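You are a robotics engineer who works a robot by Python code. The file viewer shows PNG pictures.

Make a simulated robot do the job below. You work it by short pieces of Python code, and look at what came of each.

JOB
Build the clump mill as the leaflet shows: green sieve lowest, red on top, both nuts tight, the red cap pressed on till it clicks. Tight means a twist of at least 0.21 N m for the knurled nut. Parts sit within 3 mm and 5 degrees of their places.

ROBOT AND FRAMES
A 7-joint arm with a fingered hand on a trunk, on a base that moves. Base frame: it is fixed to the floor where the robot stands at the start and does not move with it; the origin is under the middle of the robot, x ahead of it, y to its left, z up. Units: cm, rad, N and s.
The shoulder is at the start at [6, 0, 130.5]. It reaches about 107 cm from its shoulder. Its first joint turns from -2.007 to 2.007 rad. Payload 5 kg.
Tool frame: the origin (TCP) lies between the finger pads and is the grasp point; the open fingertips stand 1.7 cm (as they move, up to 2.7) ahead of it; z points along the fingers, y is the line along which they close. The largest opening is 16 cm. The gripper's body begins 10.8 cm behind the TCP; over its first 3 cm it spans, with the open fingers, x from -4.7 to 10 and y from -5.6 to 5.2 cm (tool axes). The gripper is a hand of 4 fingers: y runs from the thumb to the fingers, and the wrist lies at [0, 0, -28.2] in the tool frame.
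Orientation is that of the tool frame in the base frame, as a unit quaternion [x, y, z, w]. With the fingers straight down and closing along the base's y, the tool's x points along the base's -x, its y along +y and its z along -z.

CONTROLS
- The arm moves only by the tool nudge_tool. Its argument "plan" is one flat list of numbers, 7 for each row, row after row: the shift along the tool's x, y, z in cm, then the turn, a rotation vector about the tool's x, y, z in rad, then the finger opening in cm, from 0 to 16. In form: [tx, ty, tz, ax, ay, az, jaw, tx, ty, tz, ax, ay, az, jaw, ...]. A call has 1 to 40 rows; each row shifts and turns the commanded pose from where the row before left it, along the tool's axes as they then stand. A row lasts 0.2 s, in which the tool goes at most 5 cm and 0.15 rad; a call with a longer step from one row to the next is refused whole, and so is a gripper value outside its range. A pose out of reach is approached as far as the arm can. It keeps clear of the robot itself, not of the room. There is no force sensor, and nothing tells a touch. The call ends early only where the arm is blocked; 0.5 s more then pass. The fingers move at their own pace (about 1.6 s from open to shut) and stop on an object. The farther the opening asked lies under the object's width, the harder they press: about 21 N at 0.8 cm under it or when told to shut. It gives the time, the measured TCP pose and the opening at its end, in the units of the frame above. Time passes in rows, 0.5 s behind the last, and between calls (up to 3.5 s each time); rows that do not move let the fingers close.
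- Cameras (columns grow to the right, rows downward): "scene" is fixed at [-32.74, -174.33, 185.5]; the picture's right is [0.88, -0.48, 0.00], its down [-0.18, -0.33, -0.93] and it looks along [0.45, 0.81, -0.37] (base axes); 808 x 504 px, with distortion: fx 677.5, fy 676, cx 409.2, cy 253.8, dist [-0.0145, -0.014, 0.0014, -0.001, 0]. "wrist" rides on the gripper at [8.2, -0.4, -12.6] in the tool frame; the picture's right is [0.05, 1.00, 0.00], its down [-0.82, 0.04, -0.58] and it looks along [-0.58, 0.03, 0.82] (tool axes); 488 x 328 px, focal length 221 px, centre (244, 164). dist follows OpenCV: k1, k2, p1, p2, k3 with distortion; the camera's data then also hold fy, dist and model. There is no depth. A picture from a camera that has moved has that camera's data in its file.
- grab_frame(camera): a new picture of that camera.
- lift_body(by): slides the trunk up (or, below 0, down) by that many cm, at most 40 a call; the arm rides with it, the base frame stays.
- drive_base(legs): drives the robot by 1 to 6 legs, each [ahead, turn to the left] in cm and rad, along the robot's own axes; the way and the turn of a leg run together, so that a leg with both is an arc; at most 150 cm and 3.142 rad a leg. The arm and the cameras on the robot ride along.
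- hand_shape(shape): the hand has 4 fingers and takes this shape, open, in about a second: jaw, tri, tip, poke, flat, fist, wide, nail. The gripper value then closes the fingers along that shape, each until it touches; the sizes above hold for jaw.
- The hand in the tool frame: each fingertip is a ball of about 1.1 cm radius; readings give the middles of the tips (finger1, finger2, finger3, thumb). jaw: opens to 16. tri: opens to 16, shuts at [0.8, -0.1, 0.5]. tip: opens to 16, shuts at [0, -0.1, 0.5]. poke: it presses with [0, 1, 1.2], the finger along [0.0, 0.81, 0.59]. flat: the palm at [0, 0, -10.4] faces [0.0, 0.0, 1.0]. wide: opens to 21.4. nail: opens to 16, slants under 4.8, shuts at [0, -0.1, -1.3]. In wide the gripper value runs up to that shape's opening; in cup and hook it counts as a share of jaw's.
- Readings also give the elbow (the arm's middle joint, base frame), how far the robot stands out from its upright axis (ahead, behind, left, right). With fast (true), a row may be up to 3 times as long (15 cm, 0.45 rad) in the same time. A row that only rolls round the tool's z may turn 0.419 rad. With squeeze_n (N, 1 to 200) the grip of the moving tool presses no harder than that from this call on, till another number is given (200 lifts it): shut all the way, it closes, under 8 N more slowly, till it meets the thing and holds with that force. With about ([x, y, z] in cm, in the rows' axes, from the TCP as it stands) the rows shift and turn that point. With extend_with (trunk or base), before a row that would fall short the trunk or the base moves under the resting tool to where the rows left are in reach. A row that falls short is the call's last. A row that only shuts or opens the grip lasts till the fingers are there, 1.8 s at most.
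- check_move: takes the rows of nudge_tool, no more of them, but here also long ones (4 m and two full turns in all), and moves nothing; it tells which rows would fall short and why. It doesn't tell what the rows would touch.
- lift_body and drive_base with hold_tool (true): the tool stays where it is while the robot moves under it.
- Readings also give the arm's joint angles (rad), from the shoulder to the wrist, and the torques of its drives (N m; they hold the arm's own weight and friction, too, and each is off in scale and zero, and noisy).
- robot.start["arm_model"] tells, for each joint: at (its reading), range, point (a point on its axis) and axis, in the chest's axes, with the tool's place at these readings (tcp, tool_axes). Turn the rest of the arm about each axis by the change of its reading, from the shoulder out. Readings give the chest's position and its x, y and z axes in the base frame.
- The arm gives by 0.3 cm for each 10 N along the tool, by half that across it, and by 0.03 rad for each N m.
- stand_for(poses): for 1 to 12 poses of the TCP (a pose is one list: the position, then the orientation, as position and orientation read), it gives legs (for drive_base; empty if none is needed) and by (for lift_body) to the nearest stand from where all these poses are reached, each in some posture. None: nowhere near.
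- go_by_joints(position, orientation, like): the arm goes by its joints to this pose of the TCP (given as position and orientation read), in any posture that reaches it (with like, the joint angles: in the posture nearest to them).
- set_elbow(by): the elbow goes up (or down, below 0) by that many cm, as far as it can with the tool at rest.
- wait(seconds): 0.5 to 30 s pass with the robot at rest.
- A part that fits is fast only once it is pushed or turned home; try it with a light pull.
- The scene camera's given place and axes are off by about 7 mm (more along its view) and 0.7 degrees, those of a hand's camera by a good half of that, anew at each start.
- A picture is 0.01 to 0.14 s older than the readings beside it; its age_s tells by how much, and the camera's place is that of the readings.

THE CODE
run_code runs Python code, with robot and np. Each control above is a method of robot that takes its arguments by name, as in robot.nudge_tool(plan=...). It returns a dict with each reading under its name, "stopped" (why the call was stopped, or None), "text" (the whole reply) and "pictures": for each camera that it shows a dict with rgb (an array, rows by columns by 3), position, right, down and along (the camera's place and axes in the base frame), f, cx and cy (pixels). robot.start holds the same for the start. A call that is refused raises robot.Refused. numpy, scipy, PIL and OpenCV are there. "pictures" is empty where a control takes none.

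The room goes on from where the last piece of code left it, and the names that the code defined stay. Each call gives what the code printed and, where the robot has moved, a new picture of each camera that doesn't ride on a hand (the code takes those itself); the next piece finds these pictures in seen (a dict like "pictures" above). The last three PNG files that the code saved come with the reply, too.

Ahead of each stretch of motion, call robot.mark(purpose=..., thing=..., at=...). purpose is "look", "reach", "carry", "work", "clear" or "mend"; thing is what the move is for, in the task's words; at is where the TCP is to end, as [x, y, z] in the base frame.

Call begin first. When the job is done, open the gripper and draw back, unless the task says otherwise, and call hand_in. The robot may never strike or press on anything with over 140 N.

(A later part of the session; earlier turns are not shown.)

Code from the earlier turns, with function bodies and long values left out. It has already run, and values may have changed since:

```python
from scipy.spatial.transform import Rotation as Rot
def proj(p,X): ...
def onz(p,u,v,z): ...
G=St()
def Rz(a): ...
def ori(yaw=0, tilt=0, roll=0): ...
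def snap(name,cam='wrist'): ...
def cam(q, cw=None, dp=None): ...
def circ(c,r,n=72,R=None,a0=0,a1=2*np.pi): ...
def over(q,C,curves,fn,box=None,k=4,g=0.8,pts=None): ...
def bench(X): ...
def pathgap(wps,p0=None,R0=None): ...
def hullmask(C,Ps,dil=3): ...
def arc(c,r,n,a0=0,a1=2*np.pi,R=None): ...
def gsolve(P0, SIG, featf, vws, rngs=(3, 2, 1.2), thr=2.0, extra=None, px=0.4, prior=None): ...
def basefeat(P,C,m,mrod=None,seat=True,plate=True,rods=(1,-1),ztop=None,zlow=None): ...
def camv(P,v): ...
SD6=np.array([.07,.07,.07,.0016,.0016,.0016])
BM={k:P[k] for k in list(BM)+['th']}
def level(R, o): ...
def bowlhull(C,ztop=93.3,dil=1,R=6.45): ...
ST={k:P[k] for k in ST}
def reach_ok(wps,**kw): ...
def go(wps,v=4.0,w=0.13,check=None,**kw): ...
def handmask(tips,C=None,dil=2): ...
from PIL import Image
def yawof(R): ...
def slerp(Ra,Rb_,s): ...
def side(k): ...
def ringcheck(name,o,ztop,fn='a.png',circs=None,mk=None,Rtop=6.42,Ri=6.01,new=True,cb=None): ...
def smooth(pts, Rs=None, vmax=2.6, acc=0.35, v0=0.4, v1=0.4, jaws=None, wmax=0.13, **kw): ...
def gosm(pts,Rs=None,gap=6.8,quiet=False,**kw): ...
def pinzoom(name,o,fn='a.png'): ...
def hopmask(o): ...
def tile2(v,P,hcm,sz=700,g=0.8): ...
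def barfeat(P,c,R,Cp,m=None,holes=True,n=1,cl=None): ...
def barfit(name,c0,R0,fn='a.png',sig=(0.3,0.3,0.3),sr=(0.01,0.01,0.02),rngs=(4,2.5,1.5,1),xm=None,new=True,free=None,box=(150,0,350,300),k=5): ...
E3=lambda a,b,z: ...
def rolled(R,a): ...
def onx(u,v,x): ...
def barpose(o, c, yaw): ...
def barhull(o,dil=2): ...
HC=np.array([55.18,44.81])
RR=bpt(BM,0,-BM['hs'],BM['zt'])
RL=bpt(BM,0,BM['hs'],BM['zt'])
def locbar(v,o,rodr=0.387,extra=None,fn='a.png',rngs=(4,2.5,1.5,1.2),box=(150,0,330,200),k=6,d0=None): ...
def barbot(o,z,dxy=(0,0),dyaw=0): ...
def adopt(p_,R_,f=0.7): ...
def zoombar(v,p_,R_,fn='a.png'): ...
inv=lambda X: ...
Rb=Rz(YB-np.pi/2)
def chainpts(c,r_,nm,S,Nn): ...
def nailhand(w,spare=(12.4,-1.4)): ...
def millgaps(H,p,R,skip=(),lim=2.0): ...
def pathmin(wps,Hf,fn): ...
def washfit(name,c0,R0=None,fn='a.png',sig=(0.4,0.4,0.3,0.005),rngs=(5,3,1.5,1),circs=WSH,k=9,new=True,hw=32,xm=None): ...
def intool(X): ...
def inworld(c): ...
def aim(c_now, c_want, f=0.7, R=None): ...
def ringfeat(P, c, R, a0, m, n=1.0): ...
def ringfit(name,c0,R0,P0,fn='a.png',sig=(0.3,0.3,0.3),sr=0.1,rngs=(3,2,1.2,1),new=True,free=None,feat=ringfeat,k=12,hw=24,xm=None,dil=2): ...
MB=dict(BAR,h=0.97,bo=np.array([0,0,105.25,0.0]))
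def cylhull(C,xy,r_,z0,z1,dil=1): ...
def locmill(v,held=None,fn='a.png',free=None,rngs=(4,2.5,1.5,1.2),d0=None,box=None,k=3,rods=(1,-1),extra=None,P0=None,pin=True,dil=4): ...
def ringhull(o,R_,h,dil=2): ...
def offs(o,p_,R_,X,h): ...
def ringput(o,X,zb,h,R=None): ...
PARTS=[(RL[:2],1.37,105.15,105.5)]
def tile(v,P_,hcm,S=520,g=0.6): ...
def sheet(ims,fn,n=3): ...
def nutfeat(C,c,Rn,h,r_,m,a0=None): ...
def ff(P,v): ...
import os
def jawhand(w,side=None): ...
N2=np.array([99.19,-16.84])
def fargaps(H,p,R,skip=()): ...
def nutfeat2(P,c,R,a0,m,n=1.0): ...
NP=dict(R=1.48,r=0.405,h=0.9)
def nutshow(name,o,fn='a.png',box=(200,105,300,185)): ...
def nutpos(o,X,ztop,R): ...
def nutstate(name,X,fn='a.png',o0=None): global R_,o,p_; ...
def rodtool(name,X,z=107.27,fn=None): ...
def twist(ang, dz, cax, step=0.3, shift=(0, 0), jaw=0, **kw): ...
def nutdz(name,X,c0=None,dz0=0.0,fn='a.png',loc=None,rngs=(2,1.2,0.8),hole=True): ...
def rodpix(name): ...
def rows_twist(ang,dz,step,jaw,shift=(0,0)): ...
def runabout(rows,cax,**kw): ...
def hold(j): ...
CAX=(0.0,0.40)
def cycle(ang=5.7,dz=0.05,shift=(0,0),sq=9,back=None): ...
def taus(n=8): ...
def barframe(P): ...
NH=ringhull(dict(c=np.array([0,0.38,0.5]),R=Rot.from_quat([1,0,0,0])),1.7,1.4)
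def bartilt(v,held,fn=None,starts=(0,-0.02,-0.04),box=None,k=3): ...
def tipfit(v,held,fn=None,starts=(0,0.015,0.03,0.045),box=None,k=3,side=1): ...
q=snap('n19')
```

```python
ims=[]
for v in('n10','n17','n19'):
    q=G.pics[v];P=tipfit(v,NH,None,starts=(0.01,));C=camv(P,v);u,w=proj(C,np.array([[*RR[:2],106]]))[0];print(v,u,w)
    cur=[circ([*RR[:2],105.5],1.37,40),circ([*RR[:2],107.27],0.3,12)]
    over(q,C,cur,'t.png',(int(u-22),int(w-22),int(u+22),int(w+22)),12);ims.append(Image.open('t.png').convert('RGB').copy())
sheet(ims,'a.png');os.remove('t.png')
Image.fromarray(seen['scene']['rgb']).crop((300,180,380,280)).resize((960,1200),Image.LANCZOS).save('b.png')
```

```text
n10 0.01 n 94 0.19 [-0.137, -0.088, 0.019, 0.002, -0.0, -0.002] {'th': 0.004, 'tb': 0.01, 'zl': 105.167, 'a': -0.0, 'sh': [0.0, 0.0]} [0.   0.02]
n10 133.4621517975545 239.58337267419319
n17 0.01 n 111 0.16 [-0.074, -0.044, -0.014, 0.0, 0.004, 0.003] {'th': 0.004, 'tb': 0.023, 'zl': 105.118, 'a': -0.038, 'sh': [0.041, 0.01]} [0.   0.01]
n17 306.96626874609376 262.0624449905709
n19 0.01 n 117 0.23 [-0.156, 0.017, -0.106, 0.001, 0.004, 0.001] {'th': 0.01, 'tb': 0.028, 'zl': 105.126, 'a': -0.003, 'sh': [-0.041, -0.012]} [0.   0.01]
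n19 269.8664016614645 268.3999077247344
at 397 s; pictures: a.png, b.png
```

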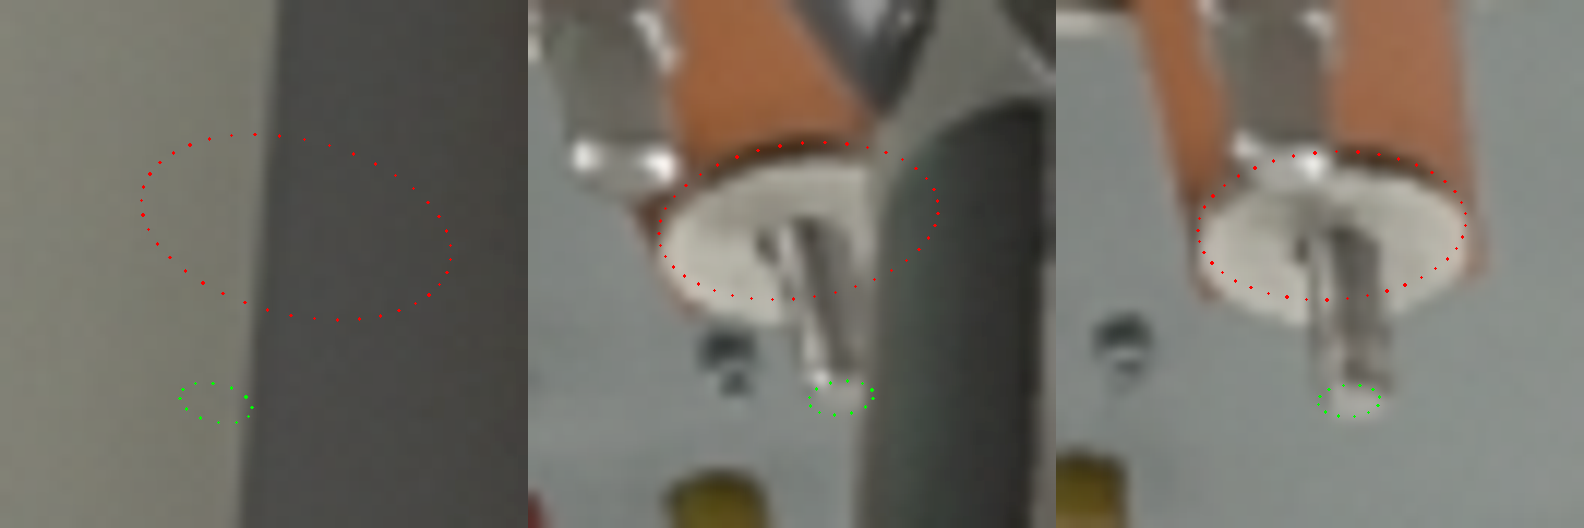

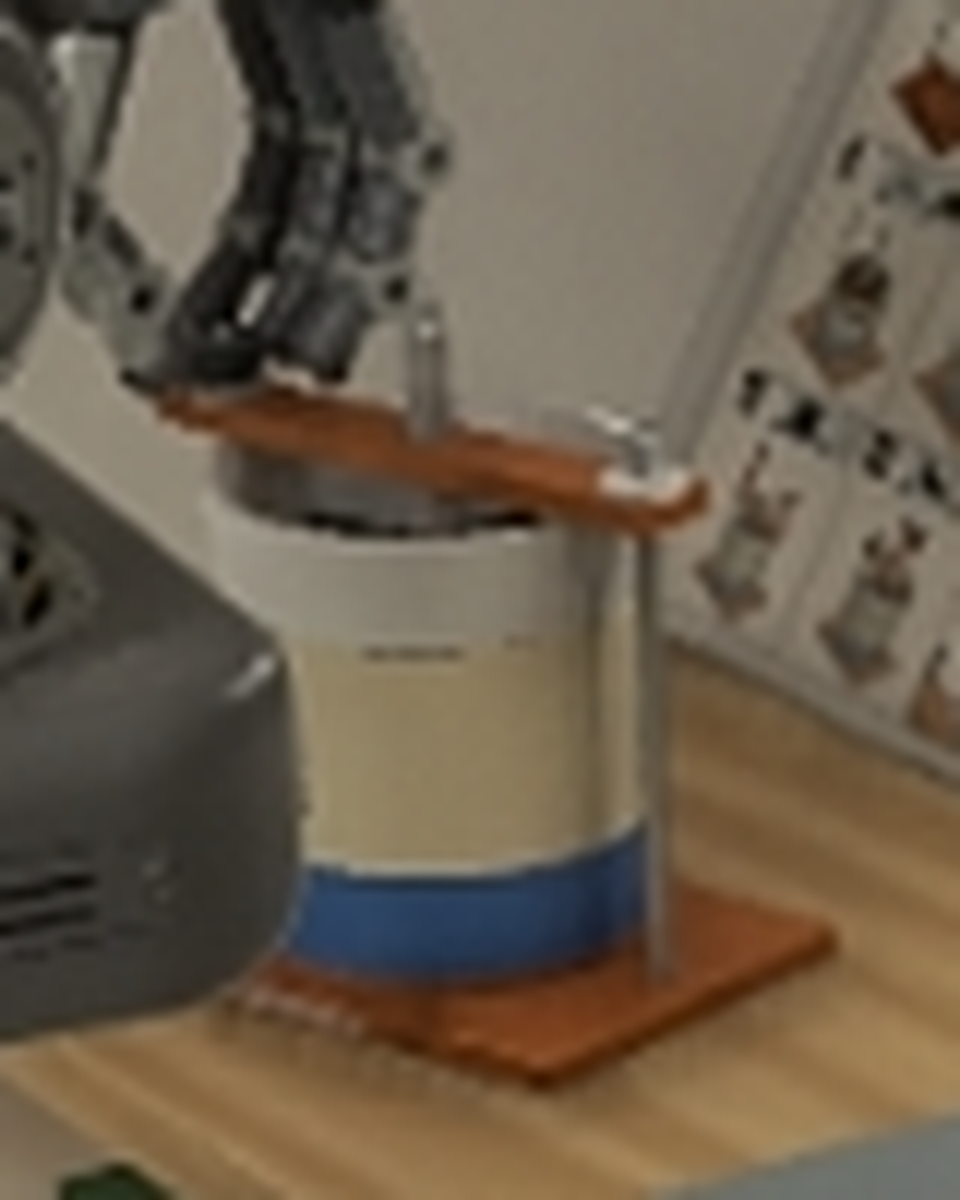

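```python
r=runabout(rows_twist(-1.5,-0.03,0.38,2.0),CAX)
q=snap('n20');print(q['tips']);P=nutdz('n20',RL,(251.5,157),dz0=-0.38,hole=False,fn='a.png')
P=tipfit('n20',NH,None,starts=(0,0.015))
Image.fromarray(seen['scene']['rgb']).crop((300,180,380,280)).resize((960,1200),Image.LANCZOS).save('b.png') if False else None
SC={}
def scn(name):
    SC[name]=np.mean([robot.grab_frame(camera='scene')['pictures']['scene']['rgb'].astype(float) for i in range(3)],0);return SC[name]
SC['n19']=seen['scene']['rgb'].astype(float)
Image.fromarray(scn('n20').astype(np.uint8)).crop((300,180,380,280)).resize((960,1200),Image.LANCZOS).save('b.png')
```

```text
t 398.4 pos [51.65, 52.27, 107.53] err [-0.1 -0.1  0.2] rerr [0.006, -0.004, 0.004] grip 2.14 stopped None
  q [-0.377, 0.977, 1.026, 1.569, -1.281, 1.332, -0.475] tau [0.73, -28.73, 9.59, -5.92, -0.04, 0.19, 0.14] elbow [50.43, 15.49, 150.01] chest [14.78, -0.01, 130.42]
[[3.06, 1.86, 0.46], [-0.01, 2.64, 0.72], [-3.01, 2.08, 0.49], [0.02, -2.2, 0.34]]
loc n 166 rms 0.26 d [-0.053, -0.027, 0.049, -0.0, -0.002, 0.001] sd [0.009, 0.01, 0.012, 0.001, 0.001, 0.001] {}
n20 n 51 rod top [0.081, 0.385, 0.217] nut top - rod top -0.406 +- 0.022 [0.307, 0.45, 1.468]
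n20 0 n 144 0.26 [-0.039, -0.039, 0.034, 0.0, -0.002, -0.001] {'th': 0.0, 'tb': -0.012, 'zl': 105.216, 'a': 0.015, 'sh': [0.0, 0.0]} [0.   0.01]
n20 0.015 n 144 0.24 [-0.04, -0.042, 0.031, 0.0, -0.002, -0.001] {'th': -0.0, 'tb': -0.009, 'zl': 105.19, 'a': 0.016, 'sh': [0.0, 0.0]} [0.   0.01]
at 398 s; pictures: scene, a.png, b.png
```

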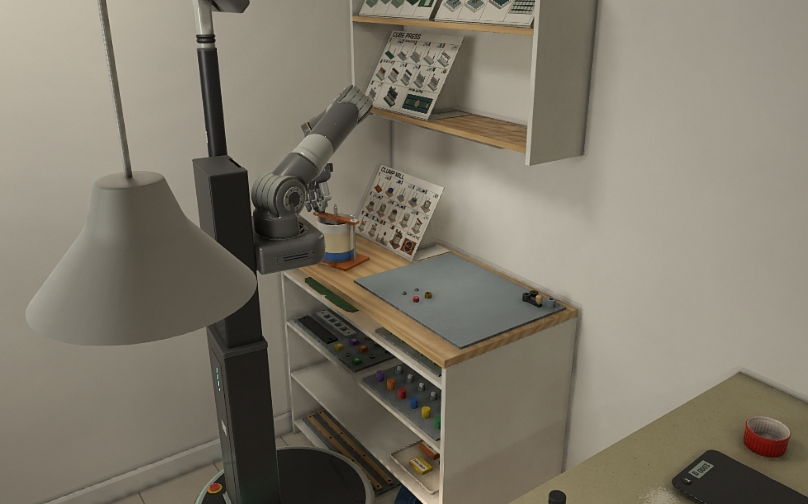

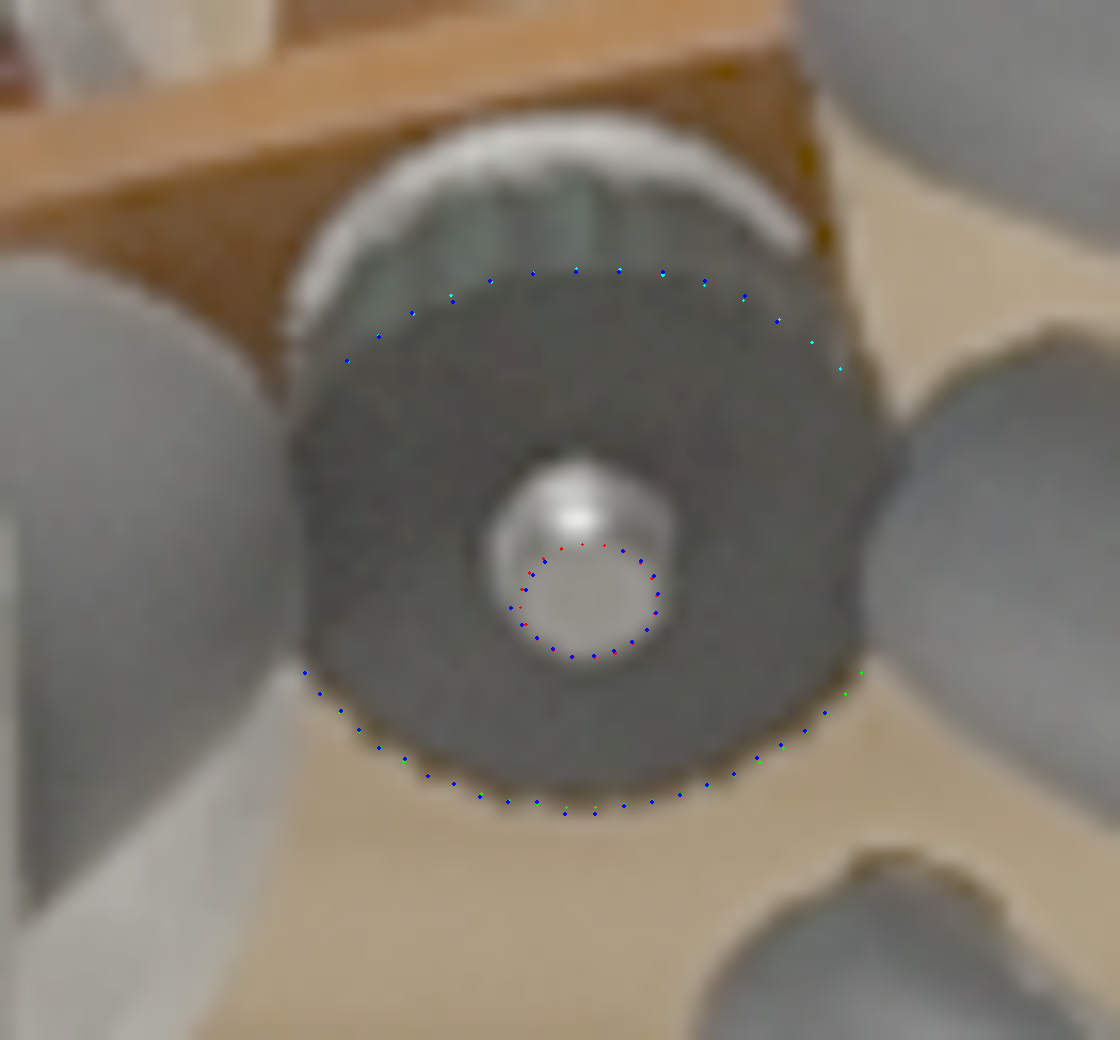

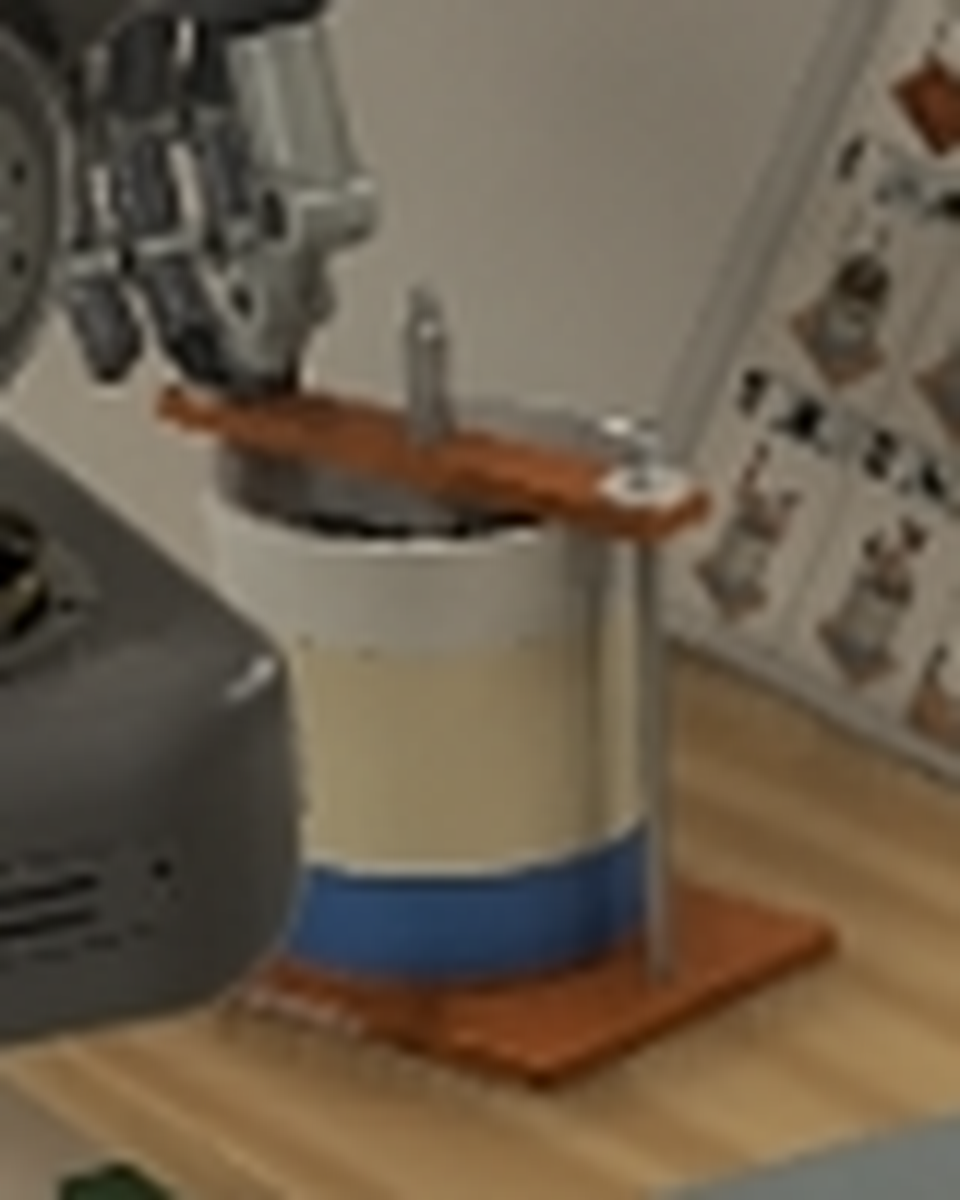

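```python
PARTS=[(RL[:2],1.5,105.15,106.95),(RR[:2],1.37,105.15,105.5)];EXTRA=dict(nutL=(RL[:2],1.5,106.9))
Rn=ori(-0.05,0.055);p0=G.p.copy()
print(fargaps(jawhand(4.2),[*N2,90.7],Rn,skip=('nut2','nut1')),fargaps(jawhand(2.6,1.9),[*N2,90.7],Rn,skip=('nut2','nut1')))
pts=[p0+[0,0,3.0],np.array([52.5,50,112.8]),np.array([58,37,113.2]),np.array([68.5,16,105.5]),np.array([82,-3,97.8]),np.array([*N2,95.0])+[-3,1.5,0],np.array([*N2,92.9])+[-0.25,0.1,0]]
Rs=[G.R]+[slerp(G.R,Rn,f) for f in(.1,.3,.6,.9,1,1)]
jw=[4.5,4.5,4.5,4.4,4.2,4.2,4.2]
wps=smooth(pts,Rs,jaws=jw,vmax=4.9,acc=1.0);print(len(wps),pathmin(wps,jawhand(4.5),millgaps),pathmin(wps,jawhand(4.2),lambda H,p,R:fargaps(H,p,R,skip=('nut1',))),pathgap(wps)[0].min(),reach_ok(wps[1::2]+wps[-1:])[0])
```

```text
{'knob': (1.5, 'th'), 'wall': (1.1, 'body')} {'hub': (1.3, 'f1'), 'wall': (1.1, 'body')}
24 {'shaft': (1.6, 'th', 0), 'rodL': (1.5, 'f2', 0), 'nutL': (0.4, 'f2', 0), 'bar': (1.05, 'th', 0)} {'wall': (1.3, 'body', 23)} 8.4 False
at 398 s; pictures: scene
```

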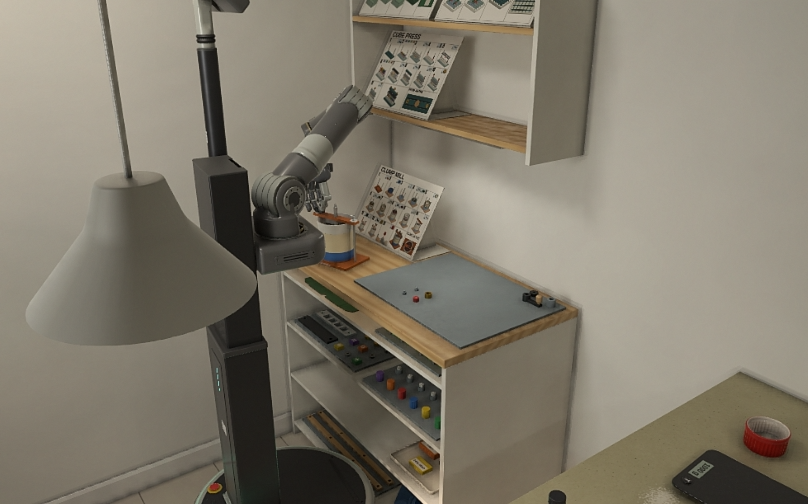

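```python
print(reach_ok(wps[1::2]+wps[-1:])[1])
for t_ in(0.055,0.1,0.15,0.25):
    Rt=ori(-0.05,t_);ok,t=reach_ok([(np.array([75,5,100.]),Rt,4.2),(np.array([*N2,93.]),Rt,4.2),(np.array([*N2,90.2]),Rt,4.2)]);print(t_,ok,t[:330])
```

```text
would fall short: row 12, 13 (row 12: the arm is stretched; short by 0.6 cm and 0.0 rad; the last pose is in reach with the trunk moved by -10.0 cm; with extend_with the robot looks for a place from which the rows are in reach)
fingertips at the last pose, as now bent (base frame): [[96.4, -14.7, 92.7], [99.5, -14.1, 92.6], [102.4, -14.8, 93.1], [99.2, -18.9, 93.0]]
0.055 False would fall short: row 4, 5 (row 4: the arm is stretched; short by 0.9 cm and 0.0 rad; no clear posture reaches the last pose from here; it does with the base 10.0 cm ahead and 0.0 to the left; it does with the tool turned by [-0.017, -0.262, 0.0] rad about the base axes; with extend_with the robot looks for a place from which th
0.1 True every row is in reach
fingertips at the last pose, as now bent (base frame): [[96.7, -14.8, 89.9], [99.8, -14.2, 89.9], [102.7, -14.9, 90.5], [99.5, -19.0, 90.3]]
0.15 True every row is in reach
fingertips at the last pose, as now bent (base frame): [[96.8, -14.8, 89.7], [99.8, -14.3, 89.9], [102.7, -14.9, 90.7], [99.6, -19.0, 90.3]]
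0.25 True every row is in reach
fingertips at the last pose, as now bent (base frame): [[96.9, -14.8, 89.5], [99.9, -14.3, 89.9], [102.7, -14.9, 91.0], [99.6, -19.1, 90.3]]
at 398 s; pictures: scene
```

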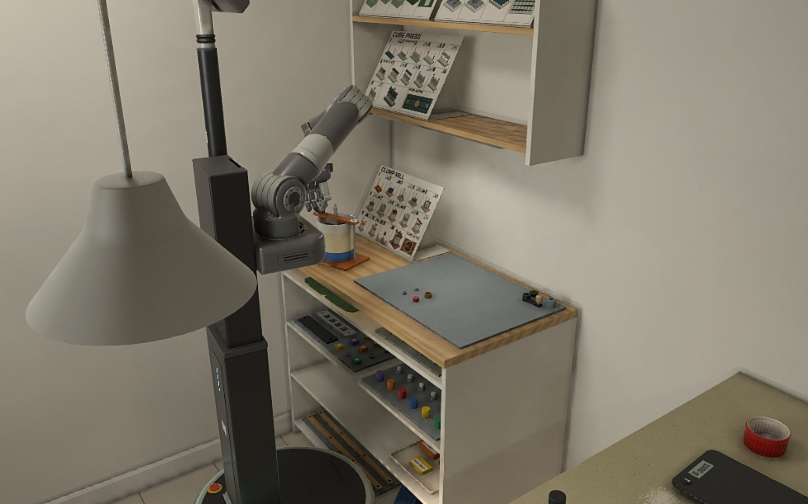

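```python
Rn=ori(-0.05,0.11,0.027);print(Rn.apply([0,3.3,0]),Rn.apply([3,0,0]))
pts[-1]=np.array([*N2,92.7])+[-0.35,0.05,0]
Rs=[G.R]+[slerp(G.R,Rn,f) for f in(.1,.3,.6,.95,1,1)]
robot.mark(purpose='clear',thing='knurled nut',at=[52.5,50,112.8])
r=go([(G.p,G.R,4.5)],quiet=True)
robot.mark(purpose='reach',thing='knurled nut',at=[*N2.round(1),90.7])
r=gosm(pts,Rs,jaws=jw,vmax=4.9,acc=1.0)
o=ringfit('m1',intool([*N2,90.1]),Rot.from_quat(G.last['orientation']).inv(),NP,None,sig=(.4,.4,.15),sr=0.003,rngs=(7,4,2,1.2),feat=nutfeat2);print(inworld(o['c']),G.pics['m1']['tips'])
nutshow('m1',o,box=(190,80,300,180))
Image.fromarray((255*(G.pics['m1']['rgb']/255.)**0.6).astype(np.uint8)).resize((1464,984),Image.LANCZOS).save('b.png')
```

```text
[0.16 3.29 0.09] [-2.98  0.16 -0.33]
24 rows, shelf 8.8
t 404.9 pos [99.09, -16.86, 93.18] err [ 0.25 -0.07  0.48] rerr [-0.004, -0.003, 0.003] grip 4.22 stopped None
  q [0.41, 1.522, 0.81, 0.483, -1.22, 1.391, -1.976] tau [0.11, -39.82, 5.45, -7.4, 0.04, 0.09, 0.1] elbow [57.47, -12.3, 129.67] chest [14.92, 0.05, 130.45]
m1 n 69 rms 0.3 c [0.185, -0.049, 3.004] axis [-0.113, 0.023, -0.993] sd [0.028, 0.007, 0.053] [0.003, 0.003] {}
[ 99.25 -16.85  90.17] [[2.97, 3.22, 0.69], [-0.01, 3.23, 0.75], [-3.07, 3.23, 0.6], [-0.02, -3.34, 0.39]]
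at 405 s; pictures: scene, a.png, b.png
```

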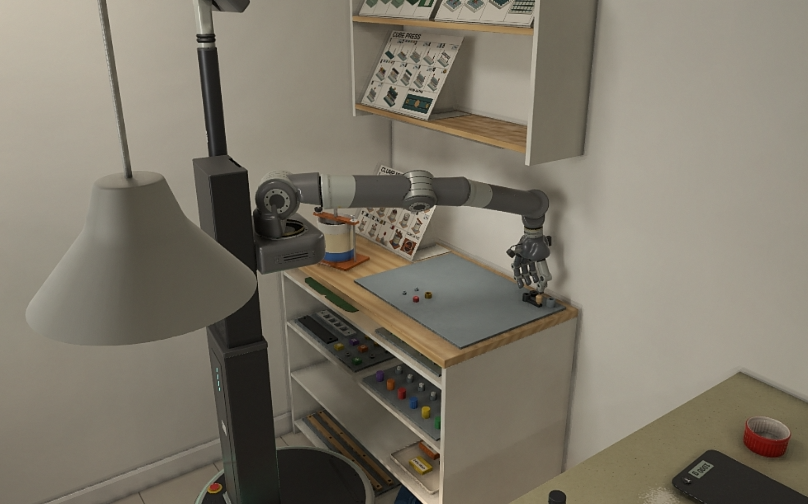

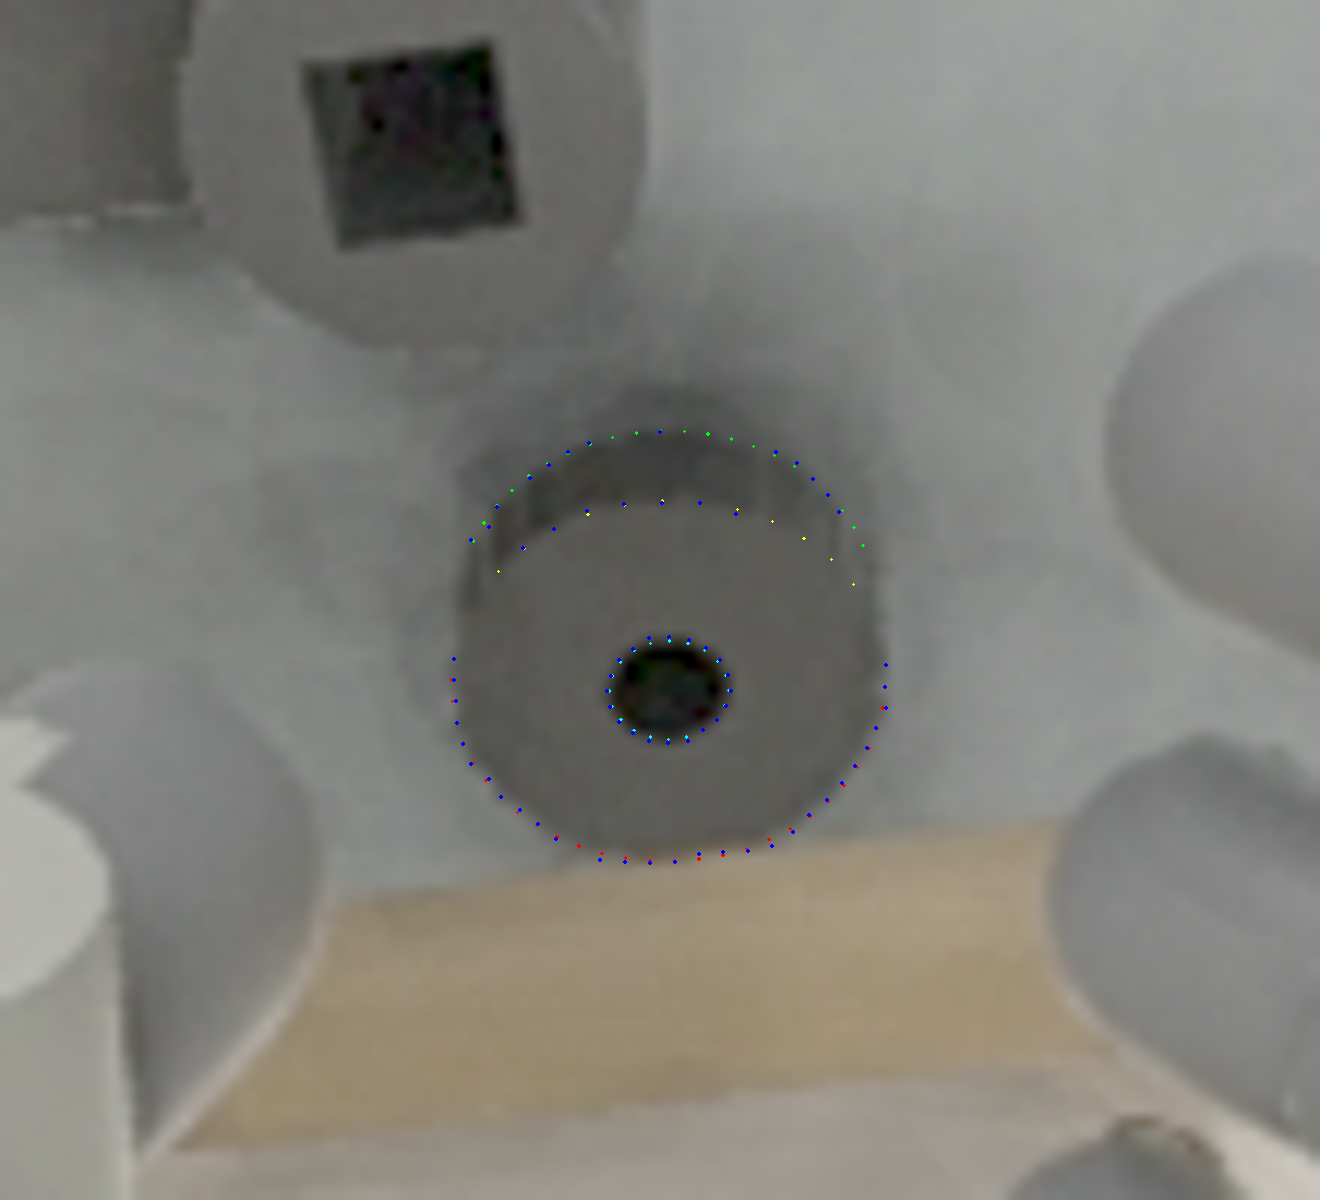

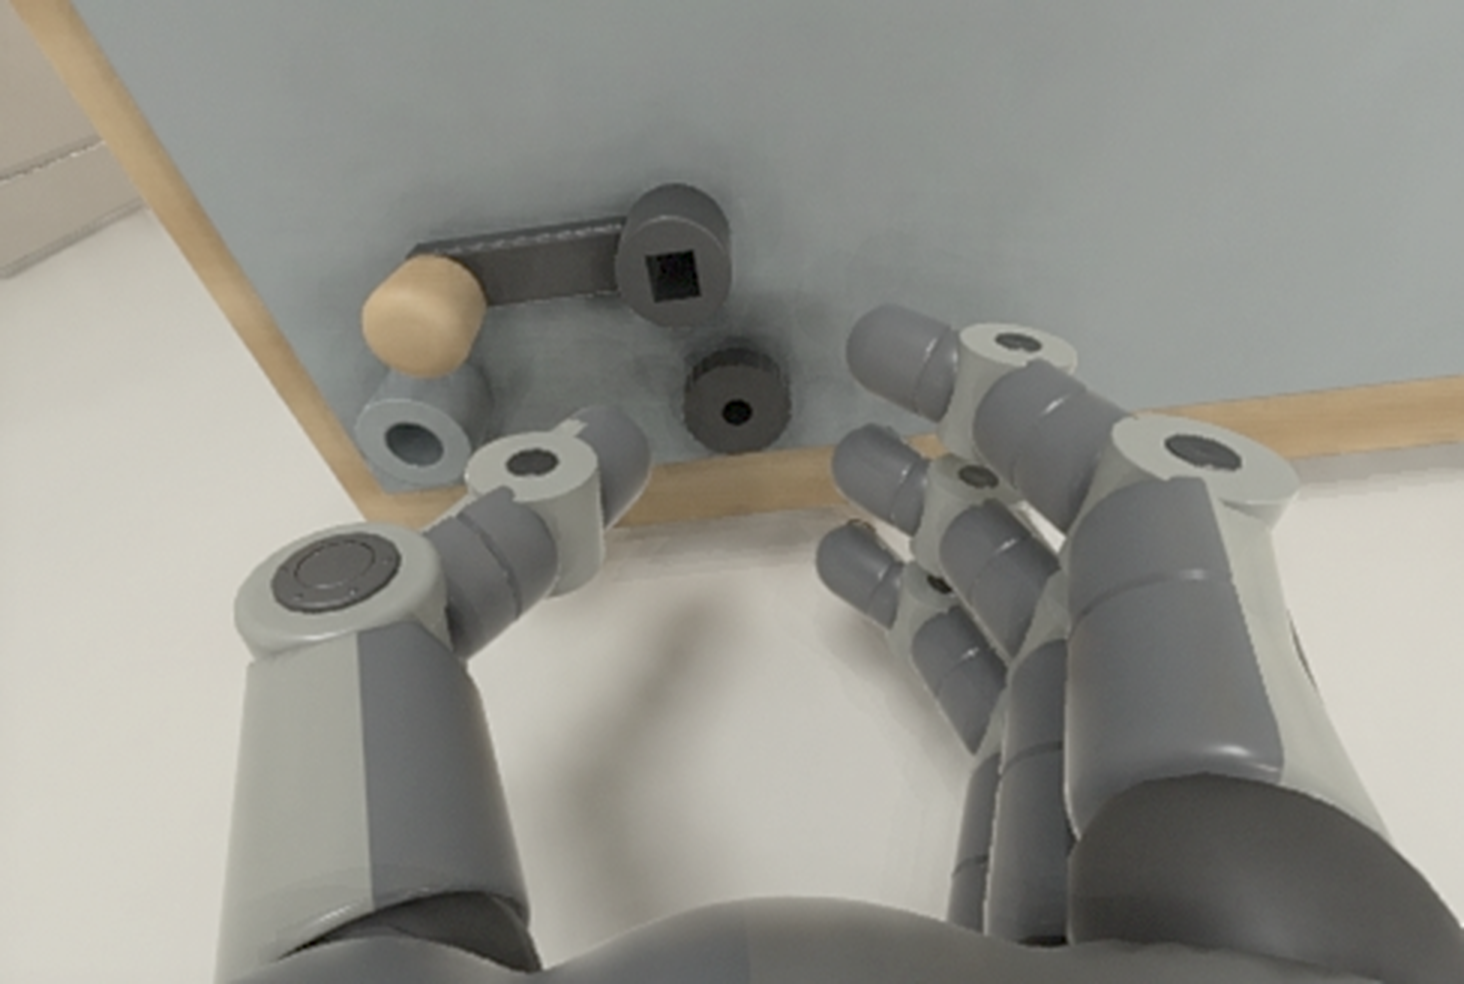

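```python
C=cam(G.pics['m1']);print('wall',bench(onz(C,700/3,517/3,87.9)),bench(onz(C,1300/3,440/3,87.9)),'mat edge',bench(onz(C,700/3,457/3,88.7)))
p=G.p+G.R.apply([0.17,-0.15,2.32])
r=go([(p+[0,0,0.8],Rn,4.2,0.8),(p,Rn,4.2,0.4)])
o=ringfit('m2',np.array([0,0.1,0.7]),o['R'],NP,None,sig=(.4,.4,.3),sr=0.005,rngs=(5,3,2,1.2),feat=nutfeat2);print(inworld(o['c']),G.pics['m2']['tips']);nutshow('m2',o)
```

```text
wall [102.39 -30.92  87.9 ] [101.6  -10.64  87.9 ] mat edge [ 99.03 -30.39  88.7 ]
t 406.0 pos [99.26, -16.85, 91.13] err [0.34 0.03 0.76] rerr [-0.001, -0.005, 0.003] grip 4.22 stopped None
  q [0.377, 1.581, 0.803, 0.391, -1.21, 1.395, -2.014] tau [0.1, -37.17, 3.6, -6.91, -0.07, 0.0, 0.05] elbow [58.02, -11.19, 127.35] chest [14.89, 0.08, 130.45]
m2 n 53 rms 0.3 c [0.114, 0.059, 0.864] axis [-0.113, 0.023, -0.993] sd [0.044, 0.007, 0.066] [0.005, 0.005] {}
[ 99.25 -16.77  90.26] [[3.04, 3.06, 0.67], [-0.01, 3.23, 0.75], [-3.07, 3.23, 0.6], [-0.02, -3.34, 0.39]]
at 406 s; pictures: scene, a.png
```

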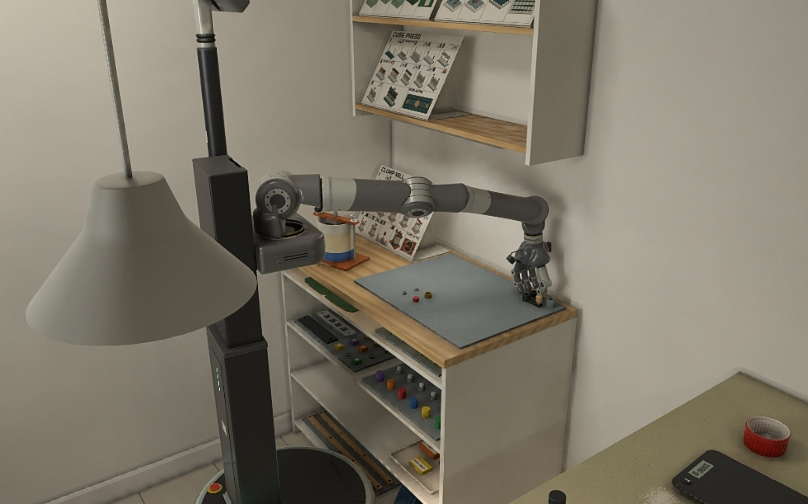

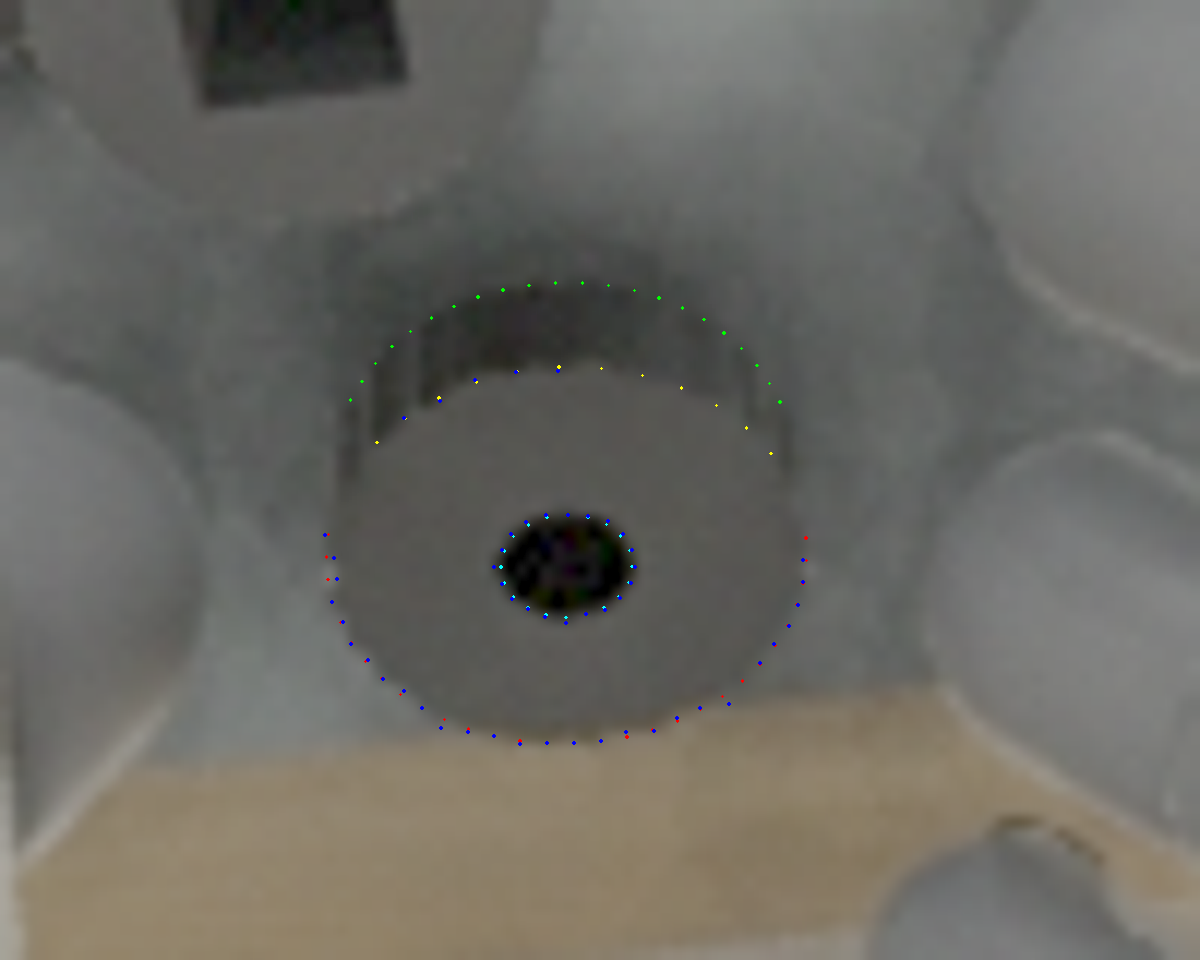

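```python
piv=np.array([0,3.1,2.0]);R2=ori(-0.05,0.105,0.062);p=G.p+G.R.apply(piv)-R2.apply(piv)+G.R.apply([0.13,0,0])+[0,0,-0.03]
print(p-G.p,reach_ok([(p,R2,4.2)])[0])
r=go([(p,R2,4.2,0.3)])
o=ringfit('m3',np.array([0,0.1,0.75]),Rot.from_quat(G.last['orientation']).inv(),NP,None,sig=(.4,.4,.3),sr=0.005,rngs=(5,3,2,1.2),feat=nutfeat2);print(inworld(o['c']),G.pics['m3']['tips']);nutshow('m3',o)
```

```text
[-0.12 -0.06 -0.15] True
Traceback (most recent call last):
  File "code224", line 3, in <module>
    r=go([(p,R2,4.2,0.3)])
  File "code46", line 11, in go
    r=_go2(wps,v,w,**kw)
  File "code21", line 6, in go
    assert L<78,('reach',L)
           ^^^^
AssertionError: ('reach', np.float64(78.11301196431027))
at 406 s; pictures: scene
```

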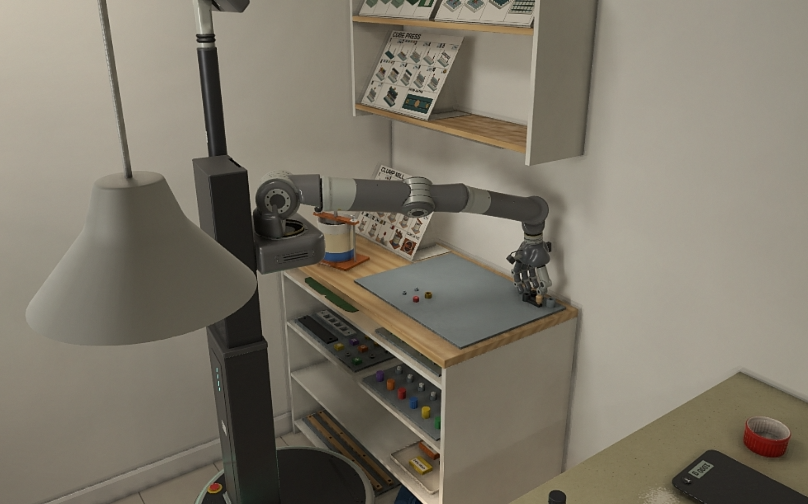

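```python
R2=ori(-0.05,0.112,0.062);p=G.p+G.R.apply(piv)-R2.apply(piv)+G.R.apply([0.13,0,0])+[0,0,-0.02]
r=go([(p,R2,4.2,0.3)])
o=ringfit('m3',np.array([0,0.1,0.75]),Rot.from_quat(G.last['orientation']).inv(),NP,None,sig=(.4,.4,.3),sr=0.005,rngs=(5,3,2,1.2),feat=nutfeat2);print(inworld(o['c']),G.pics['m3']['tips']);nutshow('m3',o)
```

```text
t 406.7 pos [99.19, -16.95, 90.97] err [ 0.4  -0.01  0.74] rerr [-0.01, -0.008, 0.005] grip 4.26 stopped None
  q [0.393, 1.583, 0.819, 0.4, -1.194, 1.388, -2.028] tau [0.37, -37.73, 4.79, -6.13, 0.28, -0.13, 0.2] elbow [57.78, -12.05, 127.59] chest [14.88, 0.08, 130.45]
m3 n 57 rms 0.3 c [0.038, 0.122, 0.799] axis [-0.12, 0.053, -0.991] sd [0.041, 0.008, 0.062] [0.005, 0.005] {}
[ 99.26 -16.79  90.18] [[2.95, 3.19, 0.6], [-0.01, 3.23, 0.75], [-3.07, 3.23, 0.6], [-0.02, -3.34, 0.39]]
at 407 s; pictures: scene, a.png
```

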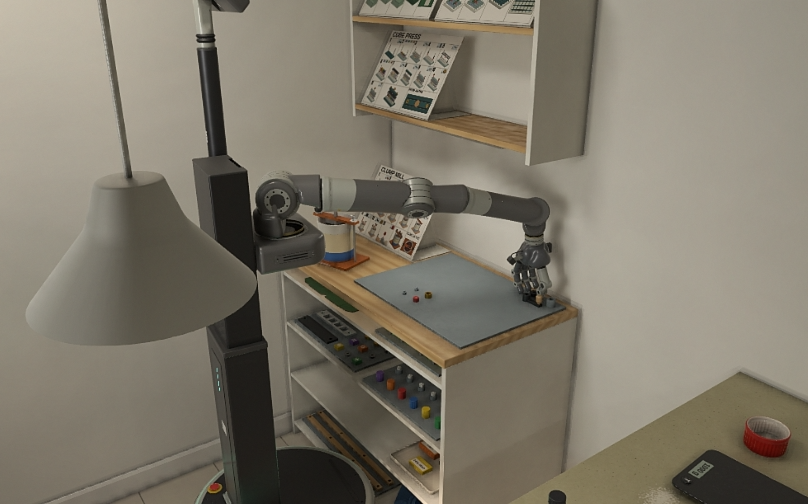

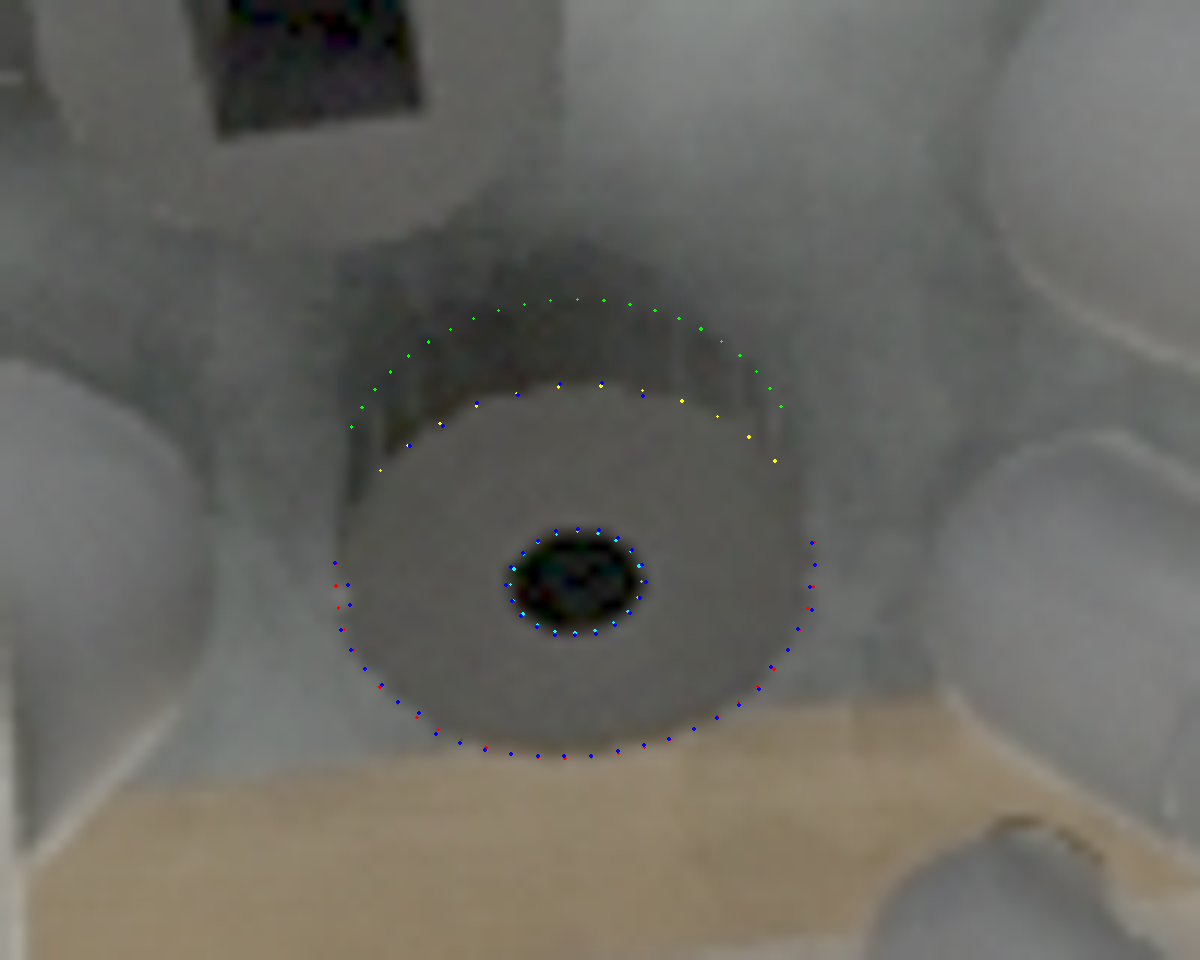

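```python
p=G.p+[-0.02,0,-0.1];R_=G.R
robot.mark(purpose='carry',thing='knurled nut',at=[58.9,37.1,107.8])
r=go([(p,R_,3.4),(p,R_,2.0)],hold=3,squeeze_n=7);print(snap('m4')['tips'])
r=go([(p+[0,0,0.7],R_,2.0,0.7),(p+[-0.1,0,2.0],R_,2.0,0.7)])
o=ringfit('m5',np.array([0,0.35,0.75]),o['R'],NP,None,feat=nutfeat2,dil=0,rngs=(4,3,2,1.2));print(G.pics['m5']['tips']);nutshow('m5',o)
```

```text
t 408.2 pos [99.12, -16.7, 90.78] err [0.35 0.24 0.65] rerr [-0.001, -0.007, 0.003] grip 3.07 stopped None
  q [0.4, 1.58, 0.822, 0.414, -1.189, 1.384, -2.021] tau [2.26, -37.33, 4.12, -6.46, -0.49, -0.37, 0.17] elbow [58.01, -12.18, 127.72] chest [14.89, 0.08, 130.45]
[[2.95, 2.64, 0.48], [0.01, 2.49, 0.59], [-3.03, 2.39, 0.5], [-0.01, -2.48, 0.32]]
t 409.4 pos [99.01, -16.85, 92.69] err [0.34 0.09 0.56] rerr [-0.001, -0.007, 0.003] grip 2.58 stopped None
  q [0.428, 1.527, 0.815, 0.494, -1.185, 1.374, -1.99] tau [1.29, -40.48, 5.73, -7.42, -0.14, -0.08, 0.13] elbow [57.48, -13.57, 129.38] chest [14.95, 0.06, 130.44]
m5 n 61 rms 0.24 c [-0.121, 0.292, 0.971] axis [-0.125, 0.109, -0.986] sd [0.036, 0.009, 0.064] [0.016, 0.014] {}
[[2.91, 2.11, 0.5], [0.0, 2.5, 0.68], [-2.93, 2.11, 0.46], [-0.01, -2.3, 0.28]]
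at 409 s; pictures: scene, a.png
```

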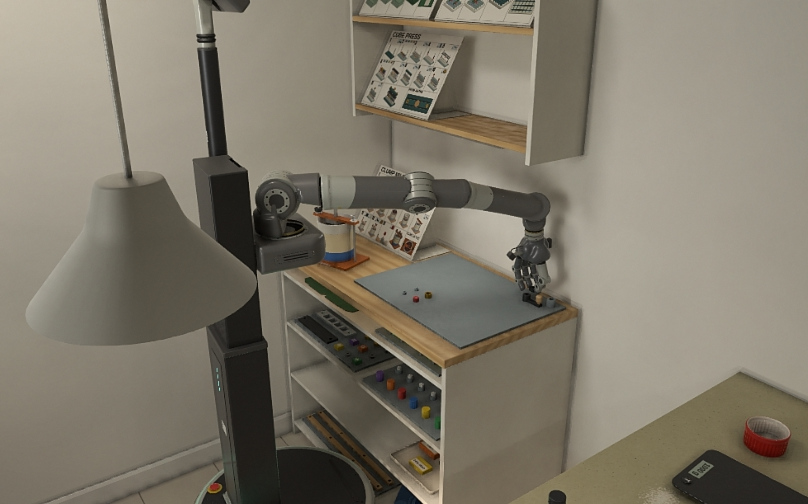

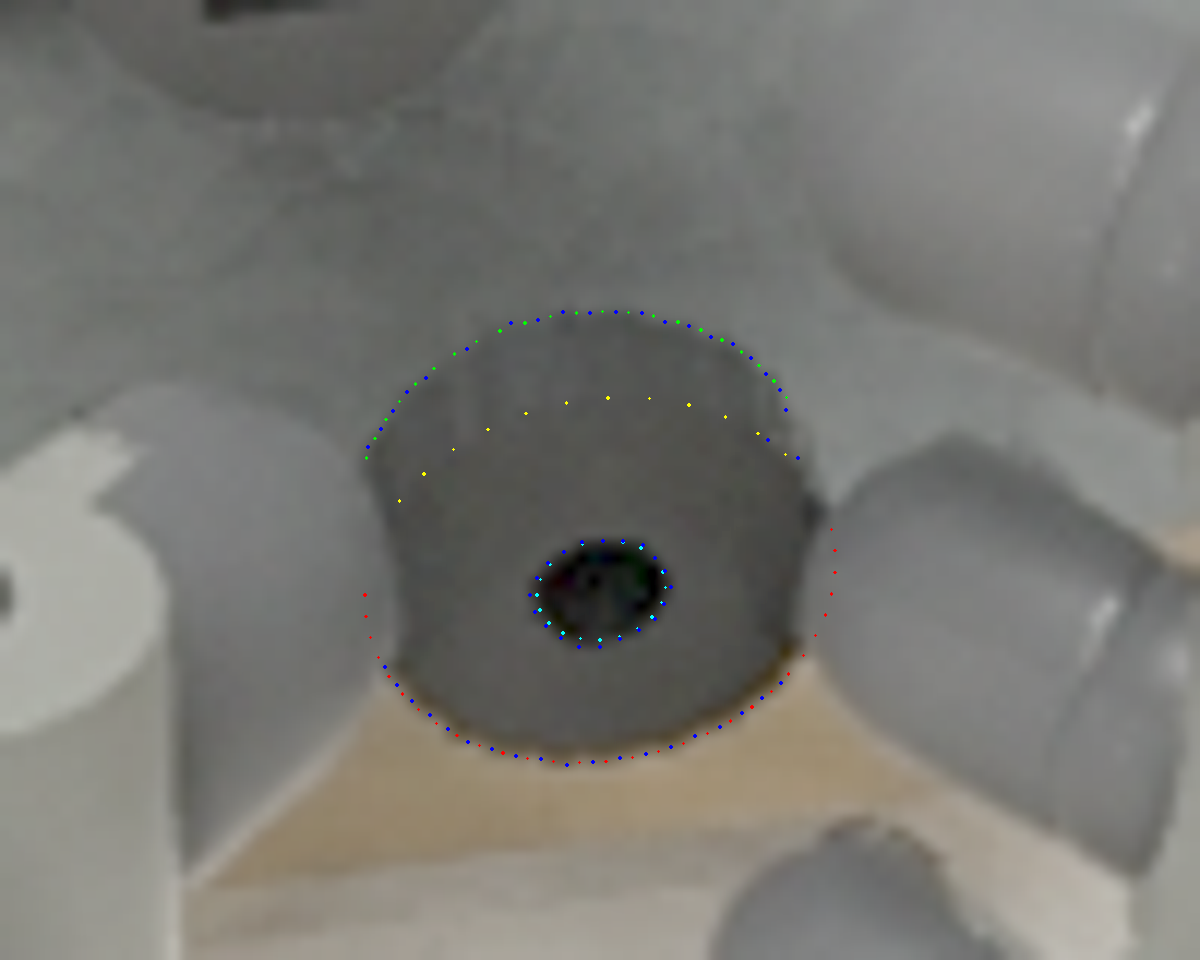

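```python
o5=o
o=ringfit('m6',o['c'],o['R'],NP,None,feat=nutfeat2,dil=0,rngs=(2,1.2));print(G.pics['m6']['tips'])
Rl=level(G.R,o);Rl=Rz(0.25)*Rl
p0=G.p.copy()
r=gosm([p0+[-1.5,5,0.1],np.array([88,-4,92.6])],[slerp(G.R,Rl,.3),Rl],jaws=[2.0,2.0],vmax=3.0,acc=0.5)
o=ringfit('m7',o['c'],o['R'],NP,None,feat=nutfeat2,dil=0,rngs=(4,3,2,1.2));print(G.pics['m7']['tips']);nutshow('m7',o)
```

```text
m6 n 60 rms 0.28 c [-0.118, 0.293, 0.967] axis [-0.123, 0.118, -0.985] sd [0.036, 0.01, 0.065] [0.017, 0.015] {}
[[2.91, 2.11, 0.5], [0.0, 2.5, 0.68], [-2.93, 2.11, 0.46], [-0.01, -2.3, 0.28]]
12 rows, shelf 10.7
t 412.2 pos [88.39, -4.09, 93.1] err [ 0.39 -0.09  0.5 ] rerr [-0.003, -0.007, 0.007] grip 2.49 stopped None
  q [0.653, 1.269, 0.906, 1.354, -1.239, 1.03, -1.649] tau [0.02, -32.56, 11.72, -5.56, 0.29, -0.09, 0.08] elbow [52.89, -20.26, 139.15] chest [14.79, 0.03, 130.23]
m7 n 61 rms 0.14 c [-0.164, 0.285, 1.053] axis [-0.125, 0.103, -0.987] sd [0.036, 0.009, 0.065] [0.018, 0.015] {}
[[3.05, 1.97, 0.53], [0.0, 2.5, 0.68], [-3.08, 1.99, 0.53], [-0.01, -2.3, 0.28]]
at 412 s; pictures: scene, a.png
```

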